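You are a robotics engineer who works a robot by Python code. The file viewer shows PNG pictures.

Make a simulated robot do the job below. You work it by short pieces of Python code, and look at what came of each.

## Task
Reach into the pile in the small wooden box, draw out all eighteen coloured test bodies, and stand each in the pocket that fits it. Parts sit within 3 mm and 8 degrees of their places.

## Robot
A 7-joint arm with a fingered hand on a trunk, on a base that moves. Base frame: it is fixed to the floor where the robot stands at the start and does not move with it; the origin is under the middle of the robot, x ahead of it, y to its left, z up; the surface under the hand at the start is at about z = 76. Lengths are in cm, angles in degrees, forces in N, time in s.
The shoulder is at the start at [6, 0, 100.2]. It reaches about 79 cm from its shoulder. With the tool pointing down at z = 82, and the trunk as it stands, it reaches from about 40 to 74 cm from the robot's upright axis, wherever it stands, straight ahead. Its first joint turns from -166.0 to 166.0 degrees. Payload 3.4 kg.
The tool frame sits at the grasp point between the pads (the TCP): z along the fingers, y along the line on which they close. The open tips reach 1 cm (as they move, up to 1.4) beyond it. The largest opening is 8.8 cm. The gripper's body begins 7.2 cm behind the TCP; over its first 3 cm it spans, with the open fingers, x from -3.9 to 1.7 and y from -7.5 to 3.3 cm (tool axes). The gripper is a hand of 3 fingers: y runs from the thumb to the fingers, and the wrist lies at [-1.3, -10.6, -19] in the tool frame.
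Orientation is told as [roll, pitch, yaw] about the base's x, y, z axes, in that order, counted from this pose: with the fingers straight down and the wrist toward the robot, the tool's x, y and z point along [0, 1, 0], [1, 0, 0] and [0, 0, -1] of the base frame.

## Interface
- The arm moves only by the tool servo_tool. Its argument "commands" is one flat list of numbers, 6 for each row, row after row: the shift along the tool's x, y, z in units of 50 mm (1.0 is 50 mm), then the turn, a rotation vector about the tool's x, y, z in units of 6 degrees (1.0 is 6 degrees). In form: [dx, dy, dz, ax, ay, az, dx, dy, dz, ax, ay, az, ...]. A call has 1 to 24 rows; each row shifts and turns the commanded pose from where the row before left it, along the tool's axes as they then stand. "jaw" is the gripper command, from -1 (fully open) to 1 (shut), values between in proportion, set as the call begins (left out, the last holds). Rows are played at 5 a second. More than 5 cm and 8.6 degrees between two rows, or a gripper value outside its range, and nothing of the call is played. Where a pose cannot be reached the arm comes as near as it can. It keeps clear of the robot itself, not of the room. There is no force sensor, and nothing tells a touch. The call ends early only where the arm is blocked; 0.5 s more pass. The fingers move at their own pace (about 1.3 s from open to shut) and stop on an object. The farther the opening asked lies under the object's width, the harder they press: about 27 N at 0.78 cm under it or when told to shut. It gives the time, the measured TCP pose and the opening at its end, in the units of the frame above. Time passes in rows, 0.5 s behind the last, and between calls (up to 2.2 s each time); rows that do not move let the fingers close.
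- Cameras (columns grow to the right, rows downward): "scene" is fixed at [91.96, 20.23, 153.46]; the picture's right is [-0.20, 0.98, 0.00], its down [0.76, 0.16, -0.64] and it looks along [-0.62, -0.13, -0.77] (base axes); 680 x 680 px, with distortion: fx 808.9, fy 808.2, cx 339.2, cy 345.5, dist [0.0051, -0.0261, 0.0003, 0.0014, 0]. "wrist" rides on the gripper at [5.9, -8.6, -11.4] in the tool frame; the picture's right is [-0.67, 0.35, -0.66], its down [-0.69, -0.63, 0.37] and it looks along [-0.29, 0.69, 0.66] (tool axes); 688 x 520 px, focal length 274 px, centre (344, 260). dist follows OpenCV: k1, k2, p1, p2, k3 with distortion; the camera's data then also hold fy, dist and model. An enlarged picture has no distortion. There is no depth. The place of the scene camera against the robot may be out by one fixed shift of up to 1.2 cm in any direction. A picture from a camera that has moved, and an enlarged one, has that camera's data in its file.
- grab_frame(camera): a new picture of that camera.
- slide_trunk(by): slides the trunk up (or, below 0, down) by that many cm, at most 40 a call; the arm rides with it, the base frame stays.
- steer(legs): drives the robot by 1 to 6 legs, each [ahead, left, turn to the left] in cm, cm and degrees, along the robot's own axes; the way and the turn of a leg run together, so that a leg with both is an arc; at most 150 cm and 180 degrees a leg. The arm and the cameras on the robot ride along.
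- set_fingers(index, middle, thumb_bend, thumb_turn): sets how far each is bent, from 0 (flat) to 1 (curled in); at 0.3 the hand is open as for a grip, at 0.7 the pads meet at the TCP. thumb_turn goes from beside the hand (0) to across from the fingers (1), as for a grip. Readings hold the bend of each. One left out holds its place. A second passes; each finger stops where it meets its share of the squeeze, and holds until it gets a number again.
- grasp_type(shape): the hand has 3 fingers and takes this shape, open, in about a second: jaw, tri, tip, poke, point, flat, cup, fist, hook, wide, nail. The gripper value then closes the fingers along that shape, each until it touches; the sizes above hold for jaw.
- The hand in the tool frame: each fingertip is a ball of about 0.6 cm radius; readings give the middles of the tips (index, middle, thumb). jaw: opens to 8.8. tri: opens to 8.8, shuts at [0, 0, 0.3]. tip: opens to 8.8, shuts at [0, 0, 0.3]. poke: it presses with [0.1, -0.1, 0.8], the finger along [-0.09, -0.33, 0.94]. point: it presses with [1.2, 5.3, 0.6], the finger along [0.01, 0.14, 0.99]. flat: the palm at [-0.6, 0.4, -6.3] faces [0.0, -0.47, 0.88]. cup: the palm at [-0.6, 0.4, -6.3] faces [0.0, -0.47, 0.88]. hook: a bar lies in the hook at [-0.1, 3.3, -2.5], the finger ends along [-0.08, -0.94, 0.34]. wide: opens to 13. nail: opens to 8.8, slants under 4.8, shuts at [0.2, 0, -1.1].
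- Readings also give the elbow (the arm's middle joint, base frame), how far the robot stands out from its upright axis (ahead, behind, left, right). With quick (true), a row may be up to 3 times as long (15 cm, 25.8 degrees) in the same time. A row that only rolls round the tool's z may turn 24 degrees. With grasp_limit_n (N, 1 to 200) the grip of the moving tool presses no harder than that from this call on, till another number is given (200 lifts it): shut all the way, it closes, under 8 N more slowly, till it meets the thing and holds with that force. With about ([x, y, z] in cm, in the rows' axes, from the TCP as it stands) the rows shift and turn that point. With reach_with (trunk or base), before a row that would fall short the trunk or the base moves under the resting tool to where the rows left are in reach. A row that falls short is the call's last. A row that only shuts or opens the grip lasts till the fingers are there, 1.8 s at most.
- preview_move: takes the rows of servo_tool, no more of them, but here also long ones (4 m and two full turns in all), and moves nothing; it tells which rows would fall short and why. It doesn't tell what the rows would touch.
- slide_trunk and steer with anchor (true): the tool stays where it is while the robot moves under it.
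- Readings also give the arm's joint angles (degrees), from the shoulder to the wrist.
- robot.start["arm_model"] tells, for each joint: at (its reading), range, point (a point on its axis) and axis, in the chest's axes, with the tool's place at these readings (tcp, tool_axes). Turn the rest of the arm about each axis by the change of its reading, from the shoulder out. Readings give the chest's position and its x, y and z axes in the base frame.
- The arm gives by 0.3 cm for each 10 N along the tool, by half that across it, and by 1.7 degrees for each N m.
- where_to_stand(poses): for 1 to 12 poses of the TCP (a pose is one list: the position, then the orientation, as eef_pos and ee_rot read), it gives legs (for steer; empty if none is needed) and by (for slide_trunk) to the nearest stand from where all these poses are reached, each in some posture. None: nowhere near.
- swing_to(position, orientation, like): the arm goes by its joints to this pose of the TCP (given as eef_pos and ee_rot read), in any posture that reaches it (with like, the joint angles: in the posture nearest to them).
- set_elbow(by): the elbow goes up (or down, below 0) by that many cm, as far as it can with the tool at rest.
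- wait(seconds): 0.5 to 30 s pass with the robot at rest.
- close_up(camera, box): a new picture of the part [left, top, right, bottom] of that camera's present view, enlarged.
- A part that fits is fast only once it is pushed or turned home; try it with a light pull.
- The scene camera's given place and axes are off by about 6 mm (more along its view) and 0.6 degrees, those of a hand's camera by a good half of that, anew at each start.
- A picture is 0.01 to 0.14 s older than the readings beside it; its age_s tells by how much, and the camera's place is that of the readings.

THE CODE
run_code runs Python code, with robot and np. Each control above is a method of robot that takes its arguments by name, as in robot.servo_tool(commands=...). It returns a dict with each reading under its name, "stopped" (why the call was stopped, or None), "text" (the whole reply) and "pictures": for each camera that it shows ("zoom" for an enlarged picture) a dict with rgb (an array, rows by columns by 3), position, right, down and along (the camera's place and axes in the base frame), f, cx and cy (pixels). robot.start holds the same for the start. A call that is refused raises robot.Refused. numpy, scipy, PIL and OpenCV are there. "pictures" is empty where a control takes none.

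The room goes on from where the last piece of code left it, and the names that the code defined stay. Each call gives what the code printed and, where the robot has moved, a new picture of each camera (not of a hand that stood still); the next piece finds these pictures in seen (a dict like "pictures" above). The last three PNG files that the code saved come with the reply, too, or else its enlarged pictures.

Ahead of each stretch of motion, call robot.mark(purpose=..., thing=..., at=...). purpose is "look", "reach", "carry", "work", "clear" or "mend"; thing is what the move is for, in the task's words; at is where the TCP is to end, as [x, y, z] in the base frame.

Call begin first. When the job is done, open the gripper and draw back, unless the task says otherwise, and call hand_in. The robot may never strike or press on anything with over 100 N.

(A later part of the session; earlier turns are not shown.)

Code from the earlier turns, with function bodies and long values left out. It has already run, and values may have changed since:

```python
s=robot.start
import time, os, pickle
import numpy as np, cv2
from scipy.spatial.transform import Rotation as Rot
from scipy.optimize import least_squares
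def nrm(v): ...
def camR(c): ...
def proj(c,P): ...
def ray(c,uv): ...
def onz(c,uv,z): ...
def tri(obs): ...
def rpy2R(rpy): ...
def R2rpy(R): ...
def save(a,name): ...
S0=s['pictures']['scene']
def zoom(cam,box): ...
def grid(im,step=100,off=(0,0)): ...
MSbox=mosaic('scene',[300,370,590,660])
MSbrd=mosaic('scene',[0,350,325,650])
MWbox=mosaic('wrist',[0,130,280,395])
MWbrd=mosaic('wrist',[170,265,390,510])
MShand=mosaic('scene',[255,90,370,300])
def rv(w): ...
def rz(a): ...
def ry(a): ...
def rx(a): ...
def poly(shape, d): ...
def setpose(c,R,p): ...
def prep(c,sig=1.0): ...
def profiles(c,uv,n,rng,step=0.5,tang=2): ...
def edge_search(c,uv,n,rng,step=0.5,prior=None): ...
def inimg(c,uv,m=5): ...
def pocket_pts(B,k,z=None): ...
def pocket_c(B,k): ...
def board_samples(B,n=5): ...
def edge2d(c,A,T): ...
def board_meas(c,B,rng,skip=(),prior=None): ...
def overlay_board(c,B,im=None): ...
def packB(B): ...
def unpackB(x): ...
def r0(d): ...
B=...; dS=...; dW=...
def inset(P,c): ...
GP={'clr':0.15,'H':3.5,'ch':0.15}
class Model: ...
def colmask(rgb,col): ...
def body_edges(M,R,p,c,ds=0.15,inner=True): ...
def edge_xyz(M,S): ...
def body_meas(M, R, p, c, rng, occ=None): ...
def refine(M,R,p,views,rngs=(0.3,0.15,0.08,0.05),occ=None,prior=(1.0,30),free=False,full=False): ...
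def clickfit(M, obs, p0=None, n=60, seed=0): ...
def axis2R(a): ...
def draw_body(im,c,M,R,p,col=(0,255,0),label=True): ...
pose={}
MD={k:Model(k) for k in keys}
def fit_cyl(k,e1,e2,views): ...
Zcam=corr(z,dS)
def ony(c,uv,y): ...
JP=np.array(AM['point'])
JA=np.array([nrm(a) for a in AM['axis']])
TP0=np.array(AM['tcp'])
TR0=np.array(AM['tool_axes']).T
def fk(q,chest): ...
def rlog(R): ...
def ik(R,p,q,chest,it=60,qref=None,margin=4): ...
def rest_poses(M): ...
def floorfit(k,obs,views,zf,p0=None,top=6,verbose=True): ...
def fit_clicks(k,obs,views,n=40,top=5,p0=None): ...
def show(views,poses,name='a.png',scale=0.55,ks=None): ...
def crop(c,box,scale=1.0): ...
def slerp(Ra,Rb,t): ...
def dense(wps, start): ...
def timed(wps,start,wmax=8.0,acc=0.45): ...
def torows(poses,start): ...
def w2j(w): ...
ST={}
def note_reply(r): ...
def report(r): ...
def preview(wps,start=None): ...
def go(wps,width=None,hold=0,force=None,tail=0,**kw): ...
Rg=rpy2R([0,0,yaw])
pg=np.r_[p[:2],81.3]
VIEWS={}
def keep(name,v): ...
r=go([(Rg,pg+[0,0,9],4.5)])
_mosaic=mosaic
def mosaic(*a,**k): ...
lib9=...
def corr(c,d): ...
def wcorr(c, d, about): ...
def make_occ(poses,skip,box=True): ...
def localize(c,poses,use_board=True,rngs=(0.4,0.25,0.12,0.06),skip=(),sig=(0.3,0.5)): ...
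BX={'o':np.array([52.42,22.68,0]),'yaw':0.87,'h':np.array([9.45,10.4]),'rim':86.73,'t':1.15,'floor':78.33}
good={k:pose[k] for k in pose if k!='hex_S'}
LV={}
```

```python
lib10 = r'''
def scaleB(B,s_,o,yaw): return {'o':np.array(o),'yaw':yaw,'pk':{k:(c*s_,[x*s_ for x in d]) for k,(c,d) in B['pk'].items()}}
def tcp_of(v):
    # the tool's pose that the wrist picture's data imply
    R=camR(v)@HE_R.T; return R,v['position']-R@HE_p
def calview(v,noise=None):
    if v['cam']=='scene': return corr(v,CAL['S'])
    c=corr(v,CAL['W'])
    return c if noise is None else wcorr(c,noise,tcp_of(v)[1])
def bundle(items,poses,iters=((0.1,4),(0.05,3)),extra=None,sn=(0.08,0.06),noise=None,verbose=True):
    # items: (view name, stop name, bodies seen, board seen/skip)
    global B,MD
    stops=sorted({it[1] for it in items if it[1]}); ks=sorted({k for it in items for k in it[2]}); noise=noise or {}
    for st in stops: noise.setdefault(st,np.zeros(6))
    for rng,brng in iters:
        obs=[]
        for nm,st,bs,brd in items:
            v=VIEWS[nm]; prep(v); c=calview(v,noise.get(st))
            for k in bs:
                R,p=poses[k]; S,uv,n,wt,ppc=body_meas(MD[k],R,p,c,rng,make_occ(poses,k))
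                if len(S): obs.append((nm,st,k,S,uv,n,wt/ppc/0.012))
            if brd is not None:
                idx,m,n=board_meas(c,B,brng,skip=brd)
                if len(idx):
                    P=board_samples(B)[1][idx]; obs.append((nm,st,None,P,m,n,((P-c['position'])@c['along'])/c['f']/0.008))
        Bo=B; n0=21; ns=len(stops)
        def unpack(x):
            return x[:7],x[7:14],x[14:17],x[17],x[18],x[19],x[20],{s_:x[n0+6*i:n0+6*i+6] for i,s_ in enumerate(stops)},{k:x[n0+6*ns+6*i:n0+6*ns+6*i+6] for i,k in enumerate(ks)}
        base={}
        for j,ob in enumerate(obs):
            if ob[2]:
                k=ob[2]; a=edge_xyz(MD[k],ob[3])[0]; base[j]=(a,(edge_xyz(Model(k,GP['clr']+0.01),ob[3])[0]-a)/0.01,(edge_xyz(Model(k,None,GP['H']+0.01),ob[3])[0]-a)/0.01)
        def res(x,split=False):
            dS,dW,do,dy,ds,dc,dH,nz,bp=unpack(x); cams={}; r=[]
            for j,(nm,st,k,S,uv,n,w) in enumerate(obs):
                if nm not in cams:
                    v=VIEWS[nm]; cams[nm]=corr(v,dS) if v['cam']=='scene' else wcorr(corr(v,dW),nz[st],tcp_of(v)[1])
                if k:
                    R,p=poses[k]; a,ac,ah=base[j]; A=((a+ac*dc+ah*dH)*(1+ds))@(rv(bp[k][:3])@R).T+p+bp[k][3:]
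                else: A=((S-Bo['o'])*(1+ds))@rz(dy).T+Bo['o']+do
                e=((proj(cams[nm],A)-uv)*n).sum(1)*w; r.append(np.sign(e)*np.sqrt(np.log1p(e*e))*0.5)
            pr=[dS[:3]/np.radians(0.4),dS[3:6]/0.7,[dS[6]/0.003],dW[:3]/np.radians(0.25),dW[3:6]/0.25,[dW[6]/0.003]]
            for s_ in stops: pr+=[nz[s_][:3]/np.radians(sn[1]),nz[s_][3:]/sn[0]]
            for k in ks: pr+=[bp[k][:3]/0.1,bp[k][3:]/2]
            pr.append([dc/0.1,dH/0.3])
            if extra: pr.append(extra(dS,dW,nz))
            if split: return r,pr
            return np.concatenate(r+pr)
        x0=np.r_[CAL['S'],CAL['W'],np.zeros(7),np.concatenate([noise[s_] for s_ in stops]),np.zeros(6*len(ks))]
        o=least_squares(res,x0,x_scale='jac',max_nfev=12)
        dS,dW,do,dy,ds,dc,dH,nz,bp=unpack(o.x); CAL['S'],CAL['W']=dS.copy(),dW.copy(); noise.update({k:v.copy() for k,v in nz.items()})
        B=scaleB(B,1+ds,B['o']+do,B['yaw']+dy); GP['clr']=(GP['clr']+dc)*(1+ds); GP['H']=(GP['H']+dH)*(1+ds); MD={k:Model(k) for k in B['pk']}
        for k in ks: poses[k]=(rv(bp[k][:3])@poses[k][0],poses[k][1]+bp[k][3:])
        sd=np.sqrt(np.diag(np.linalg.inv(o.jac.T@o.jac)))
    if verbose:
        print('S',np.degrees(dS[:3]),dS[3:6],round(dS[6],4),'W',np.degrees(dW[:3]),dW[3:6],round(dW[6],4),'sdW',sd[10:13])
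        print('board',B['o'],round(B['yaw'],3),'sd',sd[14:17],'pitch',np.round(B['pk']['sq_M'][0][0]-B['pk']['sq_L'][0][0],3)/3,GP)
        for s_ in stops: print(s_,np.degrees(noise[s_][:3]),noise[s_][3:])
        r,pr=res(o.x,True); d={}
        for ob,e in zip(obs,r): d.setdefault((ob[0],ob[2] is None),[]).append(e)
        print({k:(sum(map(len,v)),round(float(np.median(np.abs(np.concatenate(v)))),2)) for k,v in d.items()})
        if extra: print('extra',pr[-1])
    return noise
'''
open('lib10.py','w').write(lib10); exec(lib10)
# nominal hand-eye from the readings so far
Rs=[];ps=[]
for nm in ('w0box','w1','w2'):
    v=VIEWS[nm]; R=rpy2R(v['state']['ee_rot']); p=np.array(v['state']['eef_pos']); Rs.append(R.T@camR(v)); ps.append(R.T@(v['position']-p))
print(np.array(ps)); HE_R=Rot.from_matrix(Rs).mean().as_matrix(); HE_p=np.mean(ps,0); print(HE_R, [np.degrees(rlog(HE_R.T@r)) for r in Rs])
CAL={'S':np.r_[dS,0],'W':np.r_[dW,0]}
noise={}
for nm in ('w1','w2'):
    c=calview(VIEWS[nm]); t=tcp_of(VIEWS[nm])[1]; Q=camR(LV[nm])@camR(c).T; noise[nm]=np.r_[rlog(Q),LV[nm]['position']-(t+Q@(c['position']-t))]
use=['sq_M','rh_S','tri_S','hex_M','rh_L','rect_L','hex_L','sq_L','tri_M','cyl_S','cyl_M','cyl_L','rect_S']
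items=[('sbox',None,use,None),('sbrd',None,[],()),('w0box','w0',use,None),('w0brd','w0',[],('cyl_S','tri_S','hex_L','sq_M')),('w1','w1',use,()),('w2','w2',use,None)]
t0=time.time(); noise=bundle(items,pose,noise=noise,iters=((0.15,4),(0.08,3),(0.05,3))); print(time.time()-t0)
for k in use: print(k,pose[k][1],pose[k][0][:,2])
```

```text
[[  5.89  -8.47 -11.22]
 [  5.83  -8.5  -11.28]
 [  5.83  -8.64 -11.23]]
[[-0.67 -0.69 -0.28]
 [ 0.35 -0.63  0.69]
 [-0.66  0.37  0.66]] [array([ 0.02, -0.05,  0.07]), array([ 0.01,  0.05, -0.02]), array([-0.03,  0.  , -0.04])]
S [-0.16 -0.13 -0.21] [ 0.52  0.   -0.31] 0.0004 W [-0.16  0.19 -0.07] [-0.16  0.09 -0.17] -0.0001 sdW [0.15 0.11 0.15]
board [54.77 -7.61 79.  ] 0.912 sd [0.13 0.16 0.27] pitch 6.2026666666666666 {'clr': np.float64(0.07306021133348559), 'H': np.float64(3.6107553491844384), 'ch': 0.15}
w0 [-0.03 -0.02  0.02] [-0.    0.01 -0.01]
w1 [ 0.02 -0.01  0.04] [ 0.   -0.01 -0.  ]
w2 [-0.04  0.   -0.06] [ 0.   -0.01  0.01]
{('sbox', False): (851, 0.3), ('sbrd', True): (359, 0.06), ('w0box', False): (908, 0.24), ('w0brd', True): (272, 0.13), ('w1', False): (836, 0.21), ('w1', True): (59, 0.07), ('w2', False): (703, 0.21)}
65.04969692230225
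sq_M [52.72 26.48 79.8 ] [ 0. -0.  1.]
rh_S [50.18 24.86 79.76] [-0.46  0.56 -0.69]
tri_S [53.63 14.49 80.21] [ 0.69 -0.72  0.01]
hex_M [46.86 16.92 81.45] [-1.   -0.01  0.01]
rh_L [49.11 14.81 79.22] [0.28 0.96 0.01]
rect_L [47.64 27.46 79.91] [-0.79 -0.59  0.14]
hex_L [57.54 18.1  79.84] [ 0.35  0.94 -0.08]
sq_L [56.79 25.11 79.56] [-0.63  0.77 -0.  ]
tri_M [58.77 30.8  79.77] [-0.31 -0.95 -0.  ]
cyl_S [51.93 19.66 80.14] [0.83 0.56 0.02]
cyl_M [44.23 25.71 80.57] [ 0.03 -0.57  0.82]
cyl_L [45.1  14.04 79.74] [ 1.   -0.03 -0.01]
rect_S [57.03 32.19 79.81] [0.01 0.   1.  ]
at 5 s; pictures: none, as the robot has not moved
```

```python
VIEWS['h0']=MShand; MShand['state']=VIEWS['w0box']['state']
def toolpose(nm):
    return tcp_of(VIEWS[nm])
def draw_balls(c,pts,rad,im=None,col=(0,255,0)):
    im=c['rgb'].copy() if im is None else im
    rad=np.broadcast_to(rad,len(pts))
    for P,r in zip(pts,rad):
        d=nrm(P-c['position']); a=nrm(np.cross(d,[0.3,0.5,0.8])); b=np.cross(d,a); t=np.linspace(0,2*np.pi,40)
        if (P-c['position'])@c['along']<r+0.5: continue
        q=proj(c,P+r*(np.outer(np.cos(t),a)+np.outer(np.sin(t),b))); cv2.polylines(im,[np.round(q*16).astype(np.int32)],True,col,1,cv2.LINE_AA,4)
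    return im
ims=[]
for nm,wn in (('h0','w0box'),('h1','w1'),('h2','w2'),('w2','w2')):
    R,p=toolpose(wn); tips=np.array(VIEWS[wn]['state']['fingertips'])@R.T+p
    c=calview(VIEWS[nm]); uv=proj(c,tips); 
    for grp in ([0,1],[2]):
        m=uv[grp].mean(0); h=130 if nm[0]=='h' else 170
        cc=crop(c,(m[0]-h,m[1]-h,m[0]+h,m[1]+h),200/h); ims.append(draw_balls(cc,tips,0.6)[:398,:398])
save(np.vstack([np.hstack(ims[0::2]),np.hstack(ims[1::2])]),'a.png')
```

```text
at 5 s; pictures: a.png
```

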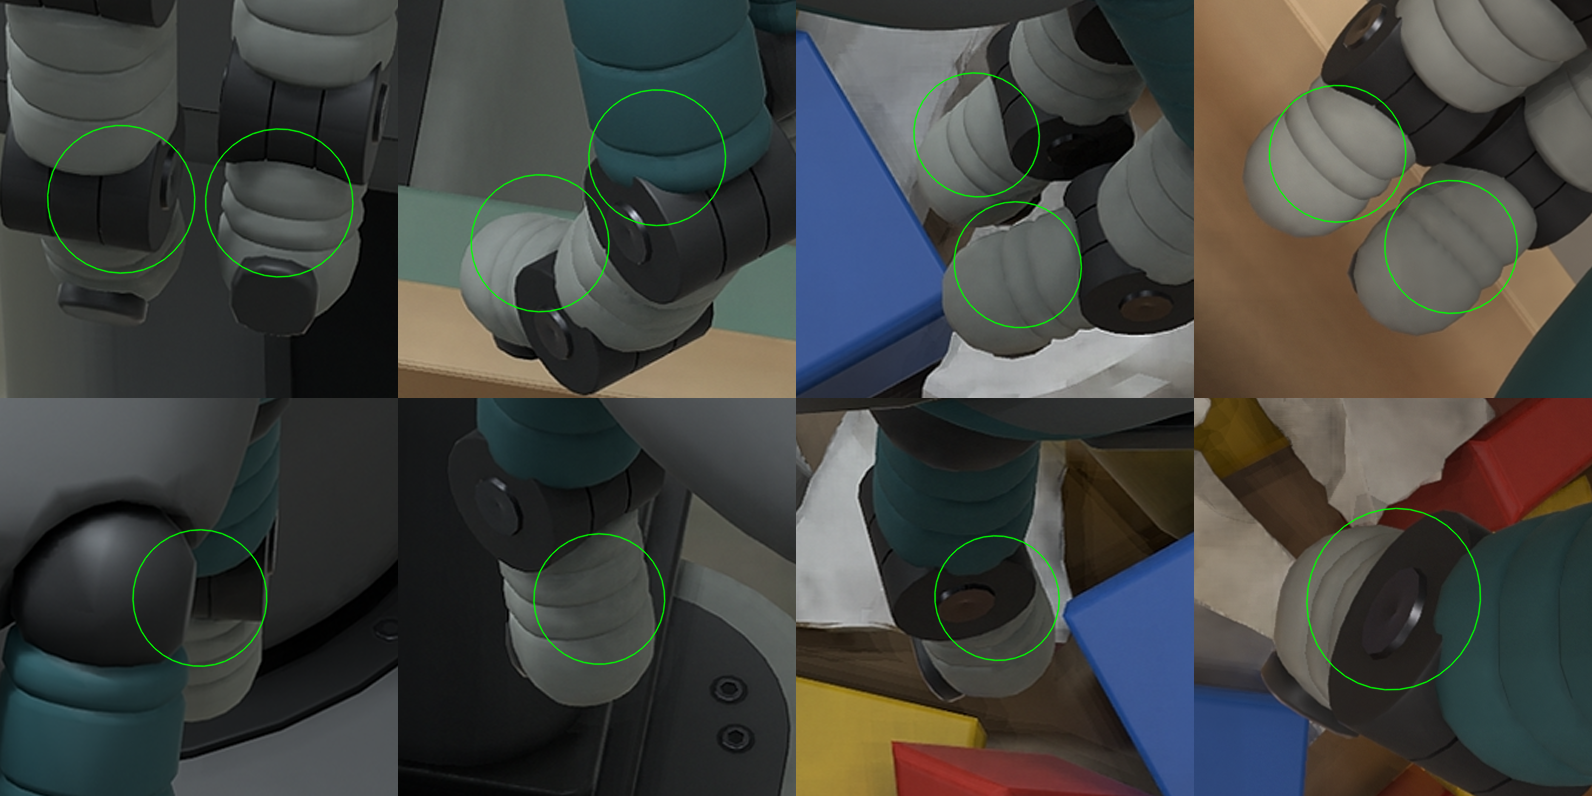

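```python
TIPOBS=[]
obs_px={('h0',0):{0:(291,262)},('h0',1):{2:(196,657-398)},('h1',0):{1:(526-398,277)},('h1',1):{2:(587-398,641-398)},('h2',0):{0:(977-796,163),1:(1003-796,295)},('h2',1):{2:(997-796,638-398)},('w2',0):{0:(1308-1194,173),1:(1416-1194,270)},('w2',1):{2:(1362-1194,612-398)}}
for nm,wn in (('h0','w0box'),('h1','w1'),('h2','w2'),('w2','w2')):
    R,p=toolpose(wn); tl=np.array(VIEWS[wn]['state']['fingertips']); c=calview(VIEWS[nm]); uv=proj(c,tl@R.T+p)
    for gi,grp in enumerate(([0,1],[2])):
        m=uv[grp].mean(0); h=130 if nm[0]=='h' else 170; l,t=int(round(m[0]-h)),int(round(m[1]-h))
        for j,q in obs_px[(nm,gi)].items(): TIPOBS.append((nm,wn,tl[j],np.array(q)*h/200+[l,t]))
DELTA=[np.zeros(3)]
def tipres(dS,dW,nz):
    J=[];e=[]
    for nm,wn,tl,uv in TIPOBS:
        R,p=toolpose(wn); c=corr(VIEWS[nm],dS if nm[0]=='h' else dW); P=R@tl+p; d=ray(c,uv); a=nrm(np.cross(d,[0,0,1.])); b=np.cross(d,a)
        for n in (a,b): J.append(n@R/0.05); e.append(n@(P-c['position'])/0.05)
    J=np.vstack([J,np.eye(3)/0.12]); e=np.r_[e,0,0,0]; dl=np.linalg.lstsq(J,-e,rcond=None)[0]; DELTA[0]=dl
    return e+J@dl
noise=bundle(items,pose,noise=noise,iters=((0.06,3),),extra=tipres,sn=(0.04,0.05)); print(DELTA, HE_p-DELTA[0])
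for k in use: print(k,pose[k][1],pose[k][0][:,2])
```

```text
S [-0.16  0.01 -0.05] [ 0.3  -0.31 -0.8 ] 0.0005 W [-0.3   0.28  0.06] [ 0.07 -0.06 -0.51] -0.0002 sdW [0.08 0.05 0.08]
board [54.66 -7.76 79.35] 0.7 sd [0.09 0.08 0.12] pitch 6.221666666666667 {'clr': np.float64(0.07312416374773009), 'H': np.float64(3.6215778995877748), 'ch': 0.15}
w0 [-0.03 -0.01  0.02] [-0.01 -0.04  0.03]
w1 [ 0.01 -0.01  0.03] [ 0.01 -0.01  0.01]
w2 [-0.03  0.01 -0.06] [-0.01 -0.   -0.01]
{('sbox', False): (858, 1.06), ('sbrd', True): (359, 0.06), ('w0box', False): (913, 0.97), ('w0brd', True): (272, 0.12), ('w1', False): (845, 0.98), ('w1', True): (59, 0.08), ('w2', False): (706, 0.96)}
extra [-1.76 -1.32 -0.23 -1.    1.12  1.02  0.85  0.12 -1.31  1.24  1.26 -0.32 -0.92 -1.09  0.03  0.93 -0.87 -0.23 -0.37  0.15 -0.62 -0.22  1.11]
[array([-0.07, -0.03,  0.13])] [  5.93  -8.51 -11.37]
sq_M [52.73 26.44 80.15] [ 0. -0.  1.]
rh_S [50.17 24.82 80.11] [-0.46  0.56 -0.69]
tri_S [53.6  14.41 80.56] [ 0.69 -0.73  0.01]
hex_M [46.81 16.87 81.8 ] [-1.   -0.    0.01]
rh_L [49.06 14.75 79.56] [0.28 0.96 0.01]
rect_L [47.64 27.45 80.26] [-0.8  -0.59  0.14]
hex_L [57.53 18.02 80.19] [ 0.35  0.93 -0.08]
sq_L [56.81 25.06 79.91] [-0.63  0.78 -0.  ]
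tri_M [58.82 30.76 80.12] [-0.32 -0.95 -0.  ]
cyl_S [51.91 19.6  80.48] [0.83 0.55 0.02]
cyl_M [44.21 25.7  80.92] [ 0.03 -0.57  0.82]
cyl_L [45.03 13.99 80.09] [ 1.   -0.03 -0.01]
rect_S [57.08 32.15 80.16] [0.01 0.   1.  ]
at 5 s; pictures: none, as the robot has not moved
```

```python
HE_p=np.array([5.92,-8.53,-11.38])
for nm in ('w1','w2'):
    R,p=toolpose(nm); Rc,pc=VIEWS[nm]['cmdpose']; print(nm,'implied - cmd',p-pc,np.degrees(rlog(R@Rc.T)))
print(toolpose('w0box')[1]-np.array(s['eef_pos']))
def toolcam(nm,wn):
    R,p=toolpose(wn); c=calview(VIEWS[nm]); return setpose(c,R.T@camR(c),R.T@(c['position']-p))
T1=crop(toolcam('h1','w1'),(60,700,1260,2280),0.6); save(T1['rgb'],'a.png'); print(VIEWS['h1']['rgb'].shape)
T2=crop(toolcam('h2','w2'),(500,350,1500,1260),1.0); TW=crop(toolcam('w2','w2'),(1400,400,2820,1700),0.7); T0=toolcam('h0','w0box')
```

```text
w1 implied - cmd [ 0.04  0.19 -0.13] [-0.01  0.09 -0.1 ]
w2 implied - cmd [ 0.12  0.04 -0.11] [-0.08  0.24  0.03]
[ 0.06 -0.01 -0.17]
(2282, 1262, 3)
at 5 s; pictures: a.png
```

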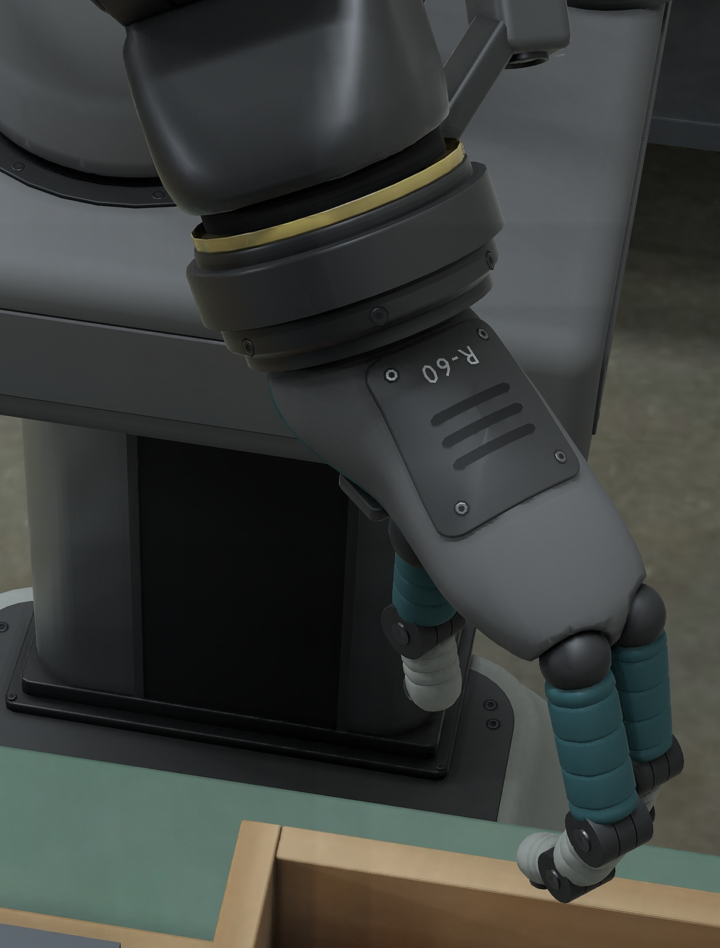

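```python
def t3(*obs):
    P,e=tri([(c,np.array(u,float)) for c,u in obs]); return P.round(2),np.round(max(e),2)
print('mid MCP',t3((T1,(574,660)),(T2,(790,520)),(T0,(291,560))))
print('idx MCP',t3((T1,(636,616)),(T0,(443,565)),(TW,(832,105))))
print('mid PIP cap-x',t3((T1,(581,838)),(T2,(872,696))))
print('mid DIP cap-x',t3((T1,(552,877)),(T2,(787,775))))
print('thumb IP cap-x',t3((T1,(399,634)),(T2,(309,695))))
print('screws',t3((T1,(461,508)),(T2,(633,477)),(T0,(242,209))),t3((T1,(560,456)),(T2,(611,316)),(T0,(450,228))))
def onx(c,uv,x):
    d=ray(c,np.array(uv,float)); t=(x-c['position'][0])/d[...,0]; return (c['position']+d*t[...,None]).round(2)
for x in (1.2,1.5,1.8): print(x,'idx PIP+',onx(TW,(588,160),x),'DIP+',onx(TW,(485,242),x),'thumbIP+',onx(TW,(337,651),x-0.5))
print('idx DIP-x',t3((T2,(738,671)),(TW,(520,290))))
print('thumb MCP',t3((TW,(580,650)),(T2,(300,560)),(T1,(420,535))), 'thumb CMC',onx(TW,(900,380),0.3),onx(TW,(900,380),1.0))
TW0=toolcam('w0brd','w0box')
print('open thumb IP+',[onx(TW0,(795,638),x) for x in (0.8,1.1)],'MCP',onx(TW0,(1170,520),0.2))
for x in (1.2,1.5): print('open idx',onx(T0,(465,868),x+.2),onx(T0,(440,1030),x),'mid',onx(T0,(305,913),x-1.6),onx(T0,(301,1073),x-1.6))
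print('J7 axis in tool',TR0.T@JA[6],'J7 point',TR0.T@(JP[6]-TP0),'J6',TR0.T@(JP[5]-TP0))
```

```text
mid MCP (array([-0.93,  2.77, -6.76]), np.float64(0.03))
idx MCP (array([ 0.88,  2.48, -6.75]), np.float64(0.04))
mid PIP cap-x (array([-1.67,  4.54, -3.12]), np.float64(0.0))
mid DIP cap-x (array([-1.61,  3.77, -0.76]), np.float64(0.01))
thumb IP cap-x (array([-0.74, -3.3 , -1.64]), np.float64(0.03))
screws (array([-2.05, -0.  , -9.59]), np.float64(0.02)) (array([ 0.45,  0.03, -9.72]), np.float64(0.01))
1.2 idx PIP+ [ 1.2   3.92 -2.8 ] DIP+ [ 1.2   3.14 -1.02] thumbIP+ [ 0.7  -3.5  -1.52]
1.5 idx PIP+ [ 1.5   3.14 -3.35] DIP+ [ 1.5   2.4  -1.69] thumbIP+ [ 1.   -3.8  -2.09]
1.8 idx PIP+ [ 1.8   2.35 -3.91] DIP+ [ 1.8   1.66 -2.35] thumbIP+ [ 1.3  -4.1  -2.67]
idx DIP-x (array([ 0.17,  3.33, -0.7 ]), np.float64(0.01))
thumb MCP (array([-0.06, -3.59, -4.36]), np.float64(0.12)) thumb CMC [ 0.3  -1.68 -7.58] [ 1.   -2.54 -8.09]
open thumb IP+ [array([ 0.8 , -4.51, -1.59]), array([ 1.1 , -4.76, -2.17])] MCP [ 0.2  -3.62 -4.29]
open idx [ 1.4   3.82 -3.24] [ 1.2   4.45 -1.03] mid [-0.4   4.74 -2.99] [-0.4   5.26 -0.75]
open idx [ 1.7   5.2  -4.54] [ 1.5   5.77 -2.38] mid [-0.1   5.87 -4.09] [-0.1   6.38 -1.91]
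J7 axis in tool [-0.   0.6  0.8] J7 point [ -1.27  -6.38 -13.39] J6 [ -1.28 -10.59 -18.98]
at 5 s; pictures: none, as the robot has not moved
```

```python
lib11 = r'''
from scipy.optimize import brentq
def chain3(m,t,L,k=0.61):
    m=np.array(m,float); t=np.array(t,float); D=np.linalg.norm(t-m)
    def pts(f):
        a=np.array([0,-f,-f*(1+k)]); return np.cumsum(np.c_[np.sin(a),np.cos(a)]*np.array(L)[:,None],0)
    f=brentq(lambda f:np.linalg.norm(pts(f)[2])-min(D,sum(L)-1e-3),0,1.9); P=pts(f)
    a=np.arctan2(t[1]-m[1],t[2]-m[2])-np.arctan2(P[2,0],P[2,1]); c,s_=np.cos(a),np.sin(a)
    Q=np.c_[P[:,0]*c+P[:,1]*s_,-P[:,0]*s_+P[:,1]*c]; fr=np.cumsum(L)/sum(L)
    return [m]+[np.array([m[0]+(t[0]-m[0])*fr[i],m[1]+Q[i,0],m[2]+Q[i,1]]) for i in range(2)]+[t]
def caps(pts,rad,ds=0.6):
    out=[]
    for i in range(len(pts)-1):
        a,b=np.array(pts[i],float),np.array(pts[i+1],float); n=max(1,int(np.ceil(np.linalg.norm(b-a)/ds)))
        for t in np.arange(n)/n: out.append(np.r_[a+(b-a)*t,rad[i]+(rad[i+1]-rad[i])*t])
    out.append(np.r_[pts[-1],rad[-1]]); return np.array(out)
def jaw_tips(w):
    h=w/2+0.6; return np.array([[0.5,h-0.08*min(w/4,1),0.25],[-0.92,h+0.08*min(w/4,1),0.25],[0.04,-h-0.04,0.26]])
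def _palm():
    S=[]
    for u in np.linspace(0,1,6):
        a=np.array([0,2.0,-7.4])*(1-u)+np.array([-1.2,-3.6,-10.4])*u
        for x in (-0.95,0,0.8): S.append(np.r_[a+[x,0,0],1.25+0.45*u])
    S+=list(caps([(0.2,-3.3,-5.4),(0.3,-2.8,-7.2),(-0.3,-3.2,-9.2)],[1.15,1.45,1.7],0.9))
    S+=list(caps([(-1.2,-1.0,-7.6),(-1.3,-4.5,-9.3)],[1.3,1.9],0.9))
    ax=np.array([0,0.6,0.8]); e1=np.array([1.,0,0]); e2=np.cross(ax,e1); c0=np.array([-1.27,-6.38,-13.39])
    for t,rr in ((2.0,2.2),(0.7,2.6),(-0.6,2.6)):
        for a in np.arange(12)*np.pi/6: S.append(np.r_[c0+t*ax+rr*(np.cos(a)*e1+np.sin(a)*e2),1.05])
    S.append(np.r_[c0-3.5*ax,3.7]); S.append(np.r_[c0-7*ax,5.0])
    al=HE_R[:,2]; S.append(np.r_[HE_p-1.2*al,1.75]); S.append(np.r_[HE_p-2.0*al,1.75])
    S+=list(caps([c0+[3,-0.5,0],HE_p-1.5*al],[0.6,0.6],1.0))
    return np.array(S)
PALM=_palm()
def hand_spheres(w=None,tips=None):
    # returns spheres and a label: 0,1,2 tip of index, middle, thumb; 3 rest of fingers; 4 palm and wrist
    t=jaw_tips(w) if tips is None else np.array(tips,float); S=[];Lb=[]
    for i,(m,L) in enumerate((((0.88,2.48,-6.75),(4.05,2.3,1.3)),((-0.93,2.77,-6.76),(4.05,2.48,1.41)))):
        c=caps(chain3(m,t[i],L),[0.8,0.82,0.72,0.6]); S.append(c); Lb+=[3]*(len(c)-2)+[i,i]
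    h=-t[2,1]; ip=t[2]+[0,np.interp(h,[0.7,2.72,5.02],[-1.05,-0.68,0.5]),np.interp(h,[0.7,2.72,5.02],[-1.65,-1.8,-1.75])]
    mc=np.array([0,np.interp(h,[0.7,2.72,5.02],[-3.0,-3.6,-3.62]),-4.3])
    c=caps([mc,ip,t[2]],[0.98,0.85,0.6]); S.append(c); Lb+=[3]*(len(c)-2)+[2,2]
    return np.vstack(S+[PALM]),np.array(Lb+[4]*len(PALM))
'''
open('lib11.py','w').write(lib11); exec(lib11)
Sx,Lb=hand_spheres(tips=VIEWS['w2']['state']['fingertips']); print(len(Sx))
a=draw_balls(T1,Sx[:,:3],Sx[:,3]); b=draw_balls(T2,Sx[:,:3],Sx[:,3])
S0_,_=hand_spheres(tips=s['fingertips']); Rr,pp=toolpose('w0box'); cz=calview(dict(Zcam,cam='scene',**{k:S0[k] for k in('position','right','down','along')})); cz=setpose(cz,Rr.T@camR(cz),Rr.T@(cz['position']-pp))
c_=draw_balls(cz,S0_[:,:3],S0_[:,3])
im=np.hstack([np.pad(x,((0,948-x.shape[0]),(0,0),(0,0))) for x in (a,b,c_)]); save(cv2.resize(im,None,fx=0.7,fy=0.7,interpolation=cv2.INTER_AREA),'a.png')
```

```text
119
at 5 s; pictures: a.png
```

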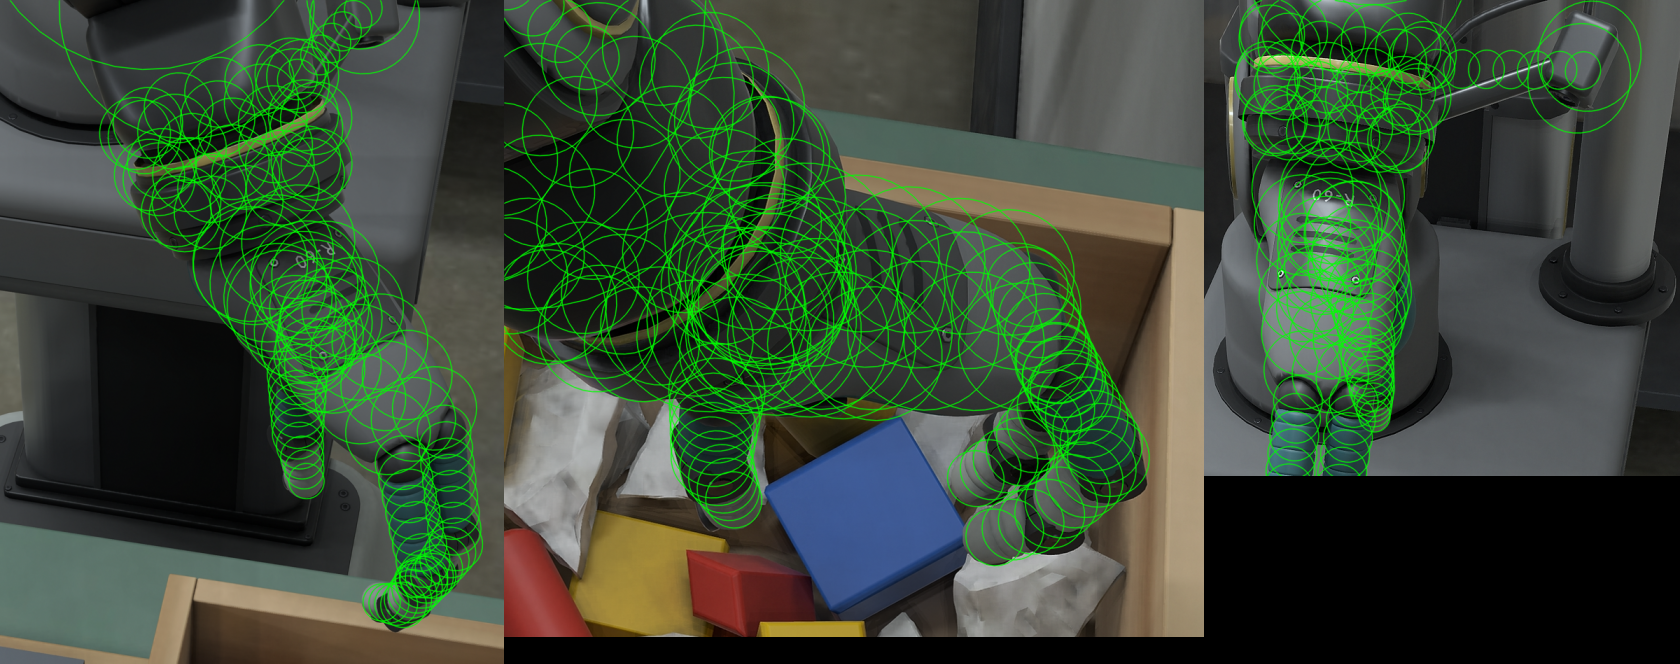

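```python
lib12 = r'''
def box_from(c4):
    pass
def body_depth(c,poses,shape):
    H,W=shape; D=np.full((H,W),np.inf,np.float32); Lb=np.full((H,W),-1,np.int16)
    for j,(k,(R,p)) in enumerate(poses.items()):
        M=MD[k]; V=M.V@R.T+p
        if (((V-c['position'])@c['along'])<1).any(): continue
        uv=proj(c,V); l,t=np.maximum(np.floor(uv.min(0)).astype(int),0); r,b=np.minimum(np.ceil(uv.max(0)).astype(int)+1,[W,H])
        if r<=l or b<=t: continue
        yy,xx=np.mgrid[t:b,l:r]; d=ray(c,np.stack([xx,yy],-1))@R; e=R.T@(c['position']-p)
        num=M.D-M.N@e; den=d@M.N.T
        with np.errstate(all='ignore'): tt=num/den
        tin=np.where(den<0,tt,-1e9).max(-1); tout=np.where(den>0,tt,1e9).min(-1); hit=(tin<tout)&(tin<D[t:b,l:r])
        D[t:b,l:r][hit]=tin[hit]; Lb[t:b,l:r][hit]=j
    return D,Lb
def box_depth(c,shape):
    # distance to the box's inside (floor, walls), nan where the ray does not enter by the opening
    H,W=shape; yy,xx=np.mgrid[:H,:W]; Q=rz(BX['yaw']); d=ray(c,np.stack([xx,yy],-1))@Q; e=Q.T@(c['position']-BX['o'])
    with np.errstate(all='ignore'):
        t0=(BX['rim']-e[2])/d[...,2]; q=e+d*t0[...,None]; ok=(np.abs(q[...,0])<BX['h'][0]-0.1)&(np.abs(q[...,1])<BX['h'][1]-0.1)&(d[...,2]<0)
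        t=np.minimum(np.minimum((np.sign(d[...,0])*BX['h'][0]-e[0])/d[...,0],(np.sign(d[...,1])*BX['h'][1]-e[1])/d[...,1]),(BX['floor']-e[2])/d[...,2])
    return np.where(ok,t,np.nan).astype(np.float32)
def hand_mask(c,R,p,tips,shape,grow=0.15):
    S,_=hand_spheres(tips=tips); m=np.zeros(shape,np.uint8); t=np.linspace(0,2*np.pi,24)
    for s_ in S:
        P=R@s_[:3]+p; r=s_[3]+grow; v=P-c['position']; L=np.linalg.norm(v)
        if L<r*1.15: continue
        d=v/L; a=nrm(np.cross(d,[0.3,0.5,0.8])); b=np.cross(d,a); ring=P+r/np.sqrt(1-(r/L)**2)*(np.outer(np.cos(t),a)+np.outer(np.sin(t),b))
        if (((ring-c['position'])@c['along'])<0.15*L).any(): continue
        cv2.fillConvexPoly(m,np.round(proj(c,ring)).astype(np.int32),1)
    return m>0
def classify(c,poses,hand=None):
    rgb=cv2.GaussianBlur(c['rgb'],(0,0),0.8); sh=rgb.shape[:2]; f=rgb.astype(np.float32)+1
    D,Lb=body_depth(c,poses,sh); Dx=box_depth(c,sh)
    cm={k:colmask(rgb,k) for k in ('red','yellow','blue')}; anyc=cm['red']|cm['yellow']|cm['blue']
    free=np.zeros(sh,np.float32)
    for j,k in enumerate(poses): m=(Lb==j)&cm[MD[k].col]; free[m]=D[m]
    rb=f[...,0]/f[...,2]; thr=1.30 if c['cam']=='scene' else 1.36
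    wood=(rb>thr)&~anyc&(Lb<0)&~np.isnan(Dx)&(f[...,1]>0.66*f[...,0])&(f[...,1]<0.9*f[...,0])
    wood=cv2.morphologyEx(wood.astype(np.uint8),cv2.MORPH_OPEN,np.ones((5,5),np.uint8))>0
    free[wood]=Dx[wood]; stone=~wood&~anyc&~np.isnan(Dx)
    bad=np.isnan(Dx)|(c['rgb'].max(2)==0)
    if hand is not None: bad|=hand_mask(c,*hand,sh)
    free[bad]=0; stone&=~bad
    return free,stone
'''
open('lib12.py','w').write(lib12); exec(lib12)
src=open('lib11.py').read().replace("c0+[3,-0.5,0]","c0+[3,0.3,0.5]"); open('lib11.py','w').write(src); exec(src)
NZ=noise
def cv(nm,st=None): return calview(VIEWS[nm],NZ.get(st or nm))
VS=cv('sbox'); VW=cv('w0box','w0'); V1=cv('w1'); V2=cv('w2')
cs=[tri([(VS,a),(VW,b)])[0] for a,b in [((1545,1367),(840,88)),((110,1106),(1582,750)),((343,90),(988,1438))]]
print(np.array(cs)); zr=np.mean(cs,0)[2]+0.03
q=onz(VS,np.array([(343,90),(1573,281),(1545,1367),(110,1106)],float),zr); print(q)
BX['o']=np.r_[q.mean(0)[:2],0]; BX['yaw']=B['yaw']; ql=(q-BX['o'])@rz(BX['yaw']); print(ql); BX['h']=np.abs(ql[:,:2]).mean(0); BX['rim']=zr; BX['floor']=pose['sq_M'][1][2]-GP['H']/2; print(BX)
ZF=BX['floor']
for k in ('rect_M','tri_L','sq_S','rh_M'):
    R,p=pose[k]; R,p,info=refine(MD[k],R,p+[-0.1,0.2,0],[VS,VW,V1,V2],occ=make_occ(pose,k),rngs=(0.4,0.25,0.15,0.08,0.05)); pose[k]=(R,p); print(k,p,R[:,2],info)
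best=[]
for dx in (0,0.4,0.8):
  for a in (-15,0,15):
    for dy in (-0.3,0,0.3):
        R,p,info=refine(MD['hex_S'],rz(a)@rest_poses(MD['hex_S'])[1][0],np.array([45.3+dx,16.8+dy,ZF+0.98]),[VS,VW,V1,V2],occ=make_occ(pose,'hex_S'),rngs=(0.3,0.15,0.05),prior=(0.3,10)); best.append((sum(info['inl']),R,p,info))
best.sort(key=lambda b:-b[0]); pose['hex_S']=best[0][1:3]; print([(round(b[0],2),b[2].round(2)) for b in best[:4]],best[0][1][:,2])
def small(c,ppc=30,P=np.array([52.4,22.7,80])):
    sc=min(1,ppc/(c['f']/np.linalg.norm(c['position']-P))); return crop(c,(0,0,c['rgb'].shape[1],c['rgb'].shape[0]),sc)
SV=[small(v) for v in (VS,VW,V1,V2)]
hands=[None]+[(*toolpose(n),VIEWS[n]['state']['fingertips']) for n in ('w0box','w1','w2')]
CLS=[classify(c,pose,h) for c,h in zip(SV,hands)]
ims=[]
for c,(fr,stn) in zip(SV,CLS):
    im=c['rgb'].copy(); im[stn]=im[stn]*0.5+np.array([0,110,0]); im[(fr==0)&~stn]=im[(fr==0)&~stn]*0.5+np.array([110,0,110]); ims.append(cv2.resize(im,(480,480),interpolation=cv2.INTER_AREA))
save(np.hstack(ims),'a.png')
```

```text
[[61.68 33.43 86.76]
 [61.95 12.41 86.78]
 [42.83 12.25 86.77]]
[[42.86 12.29 86.8 ]
 [42.58 33.24 86.8 ]
 [61.68 33.45 86.8 ]
 [61.97 12.45 86.8 ]]
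[[ -9.54 -10.45  86.8 ]
 [ -9.57  10.5   86.8 ]
 [  9.54  10.48  86.8 ]
 [  9.57 -10.53  86.8 ]]
{'o': array([52.27, 22.86,  0.  ]), 'yaw': np.float64(0.7001626149568823), 'h': array([ 9.55, 10.49]), 'rim': np.float64(86.80018263998518), 't': 1.15, 'floor': np.float64(78.33961225082443)}
rect_M [50.17 22.5  79.2 ] [ 0.05  1.   -0.  ] {'inl': [0.37, 0.25, 0.29, 0.43], 'med': 0.0044}
tri_L [59.38 21.09 79.44] [-0.92  0.38 -0.02] {'inl': [0.31, 0.27, 0.25, 0.27], 'med': 0.0063}
sq_S [60.44 28.18 79.28] [-0.23 -0.97  0.  ] {'inl': [0.0, 0.63, 0.55, 0.64], 'med': 0.0037}
rh_M [53.46 31.51 79.3 ] [ 0.98 -0.19 -0.01] {'inl': [0.41, 0.25, 0.19, 0.35], 'med': 0.0074}
[(0.37, array([45.3 , 16.62, 79.97])), (0.36, array([45.3 , 16.87, 78.26])), (0.36, array([45.84, 16.76, 79.42])), (0.35, array([45.82, 16.84, 79.44]))] [ 1.   -0.04 -0.02]
at 5 s; pictures: a.png
```

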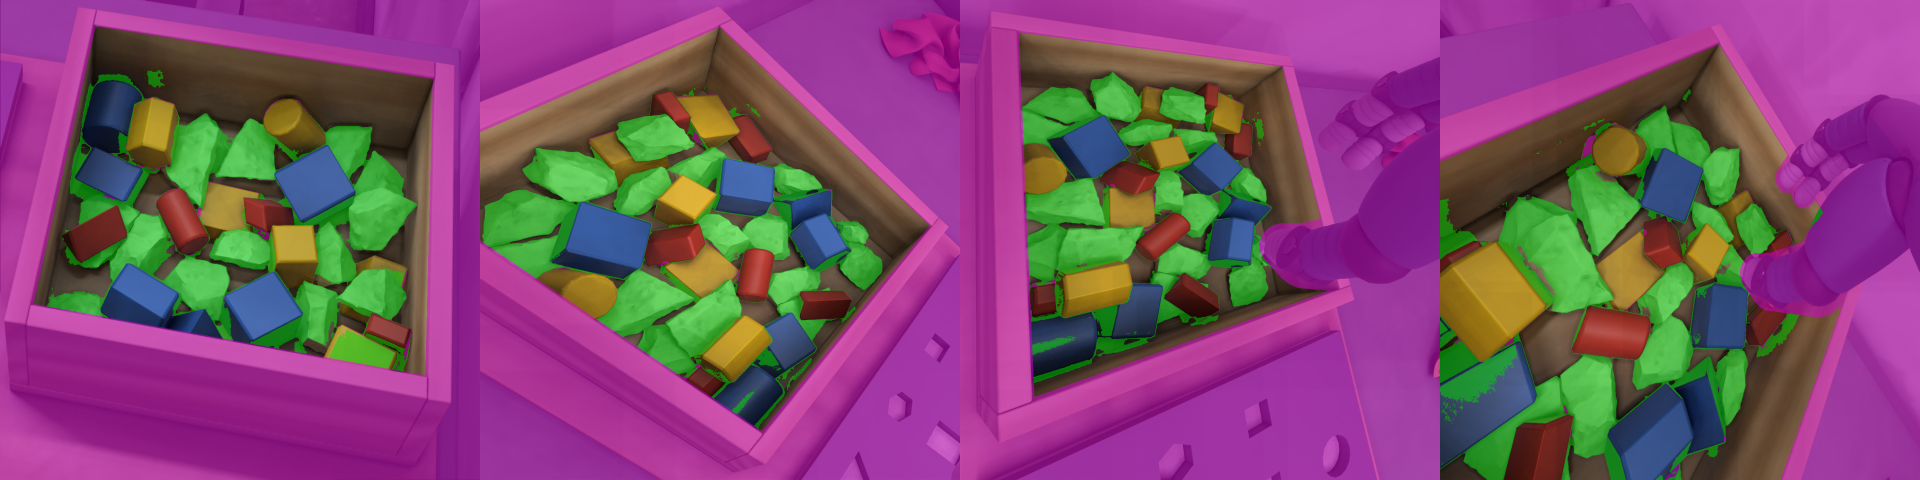

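```python
lib13 = r'''
from scipy import ndimage as ndi
def colmask(rgb,col):
    f=rgb.astype(np.float32); r,g,b=f[...,0],f[...,1],f[...,2]
    if col=='red': return (r>1.7*g)&(r>1.55*b)&(r>24)&(g<1.5*b+6)
    if col=='yellow': return (((g>2.1*b+4)&(g>0.66*r)&(r>35))|((g>1.55*b)&(g>0.8*r)&(r>120)))&(r>g)
    if col=='blue': return (b>1.38*r+3)&(b>1.2*g)&(b>20)
GS=0.1
def grid_axes():
    gx=np.arange(-BX['h'][0]+GS/2,BX['h'][0],GS); gy=np.arange(-BX['h'][1]+GS/2,BX['h'][1],GS); gz=BX['floor']+np.arange(GS/2,5.6,GS); return gx,gy,gz
def grid_xy():
    gx,gy,gz=grid_axes(); X,Y=np.meshgrid(gx,gy,indexing='ij'); return (np.stack([X,Y,0*X],-1)@rz(BX['yaw']).T+BX['o'])
def carve(views,cls):
    gx,gy,gz=grid_axes(); P=grid_xy(); occ=np.ones((len(gx),len(gy),len(gz)),bool); cnt=np.zeros(occ.shape,np.uint8); seen=np.zeros(occ.shape,np.uint8)
    cost=np.zeros(occ.shape,np.float32); wsum=np.zeros(occ.shape,np.float32)
    G=[np.log(cv2.GaussianBlur(c['rgb'].astype(np.float32).mean(2),(0,0),1.0)+10) for c in views]
    for iz,z in enumerate(gz):
        P[...,2]=z; gs=[];ms=[]
        for c,(fr,stn),g in zip(views,cls,G):
            uv=proj(c,P).astype(np.float32); d=np.linalg.norm(P-c['position'],axis=-1); front=((P-c['position'])@c['along'])>1
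            f=cv2.remap(fr,uv[...,0],uv[...,1],cv2.INTER_NEAREST); st=(cv2.remap(stn.astype(np.uint8),uv[...,0],uv[...,1],cv2.INTER_NEAREST)>0)&front
            occ[...,iz]&=~((d<f+0.03)&front); cnt[...,iz]+=st; gs.append(cv2.remap(g,uv[...,0],uv[...,1],cv2.INTER_LINEAR)); ms.append(st.astype(np.float32))
        for i in range(len(views)):
            for j in range(i+1,len(views)):
                m=ms[i]*ms[j]; bl=lambda a:cv2.GaussianBlur(a*m,(0,0),2.2); w=bl(np.ones_like(m))+1e-4
                ma,mb=bl(gs[i])/w,bl(gs[j])/w; va=np.maximum(bl(gs[i]**2)/w-ma*ma,0); vb=np.maximum(bl(gs[j]**2)/w-mb*mb,0); cc=(bl(gs[i]*gs[j])/w-ma*mb)/np.sqrt((va+1e-4)*(vb+1e-4))
                cost[...,iz]+=np.clip(cc,0,1)**2*m*w; wsum[...,iz]+=m
    return occ,cnt,cost,wsum
def sgm(C,p1=0.08,p2=0.9):
    out=np.zeros_like(C)
    for ax in (0,1):
        for sg in (1,-1):
            A=np.moveaxis(C,ax,0)[::sg]; L=np.empty_like(A); L[0]=A[0]
            for i in range(1,len(A)):
                pv=L[i-1]; m=pv.min(1,keepdims=True); t=np.minimum(pv,m+p2)
                for k in (1,2):
                    t[:,k:]=np.minimum(t[:,k:],pv[:,:-k]+p1*k*k); t[:,:-k]=np.minimum(t[:,:-k],pv[:,k:]+p1*k*k)
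                L[i]=A[i]+t-m
            out+=np.moveaxis(L[::sg],0,ax)
    return out
def body_height(poses):
    P=grid_xy(); Hh=np.full(P.shape[:2],BX['floor']); Lb=np.full(P.shape[:2],-1)
    for j,(k,(R,p)) in enumerate(poses.items()):
        M=MD[k]; P[...,2]=100; a=(P-p)@R; d=-R[2]; num=M.D-a@M.N.T; den=M.N@d
        with np.errstate(all='ignore'): t=num/np.where(np.abs(den)<1e-9,1e-9,den)
        tin=np.where(den<=-1e-9,t,-1e9).max(-1); tout=np.where(den>-1e-9,t,1e9).min(-1); hit=(tin<tout)&(100-tin>Hh); Hh[hit]=100-tin[hit]; Lb[hit]=j
    return Hh,Lb
def hm_image(Hs,poses,k=4):
    Hb,Lb=body_height(poses); im=cv2.applyColorMap(np.clip((Hs-BX['floor'])/5*255,0,255).astype(np.uint8),cv2.COLORMAP_TURBO)[...,::-1].copy()
    im[Hs<BX['floor']+0.1]=30; m=Hb>Hs; im[m]=np.clip(80+(Hb[m]-BX['floor'])*35,0,255)[:,None]
    im=cv2.resize(im,None,fx=k,fy=k,interpolation=cv2.INTER_NEAREST)
    for n,(R,p) in poses.items():
        q=(rz(BX['yaw']).T@(p-BX['o']))[:2]+BX['h']; cv2.putText(im,n,(int(q[1]/GS*k)-25,int(q[0]/GS*k)),0,0.5,(255,0,255),1,cv2.LINE_AA)
    for x in range(44,62,2): v=int((x-BX['o'][0]+BX['h'][0])/GS*k); cv2.putText(im,'-%d'%x,(0,v+4),0,0.4,(255,255,255),1)
    for y in range(14,34,2): v=int((y-BX['o'][1]+BX['h'][1])/GS*k); cv2.putText(im,'|%d'%y,(v-2,12),0,0.4,(255,255,255),1)
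    return im
'''
open('lib13.py','w').write(lib13); exec(lib13)
pose['hex_S']=best[2][1:3]
CLS=[classify(c,pose,h) for c,h in zip(SV,hands)]
t0=time.time(); occ,cnt,cost,wsum=carve(SV,CLS); print(time.time()-t0)
gx,gy,gz=grid_axes()
o2=occ&(cnt>=2)
Hh=np.where(o2.any(2),gz[len(gz)-1-np.argmax(o2[...,::-1],2)],BX['floor'])
C=-(cost/np.maximum(wsum,2))*1.0+np.where(o2,0,0.3).astype(np.float32); 
S_=sgm(C.astype(np.float32)); iz=S_.argmin(2); Hs=np.where(np.take_along_axis(o2,iz[...,None],2)[...,0],gz[iz],BX['floor'])
save(np.hstack([hm_image(Hh,pose),hm_image(Hs,pose)]),'a.png')
```

```text
2.5763895511627197
at 5 s; pictures: a.png
```

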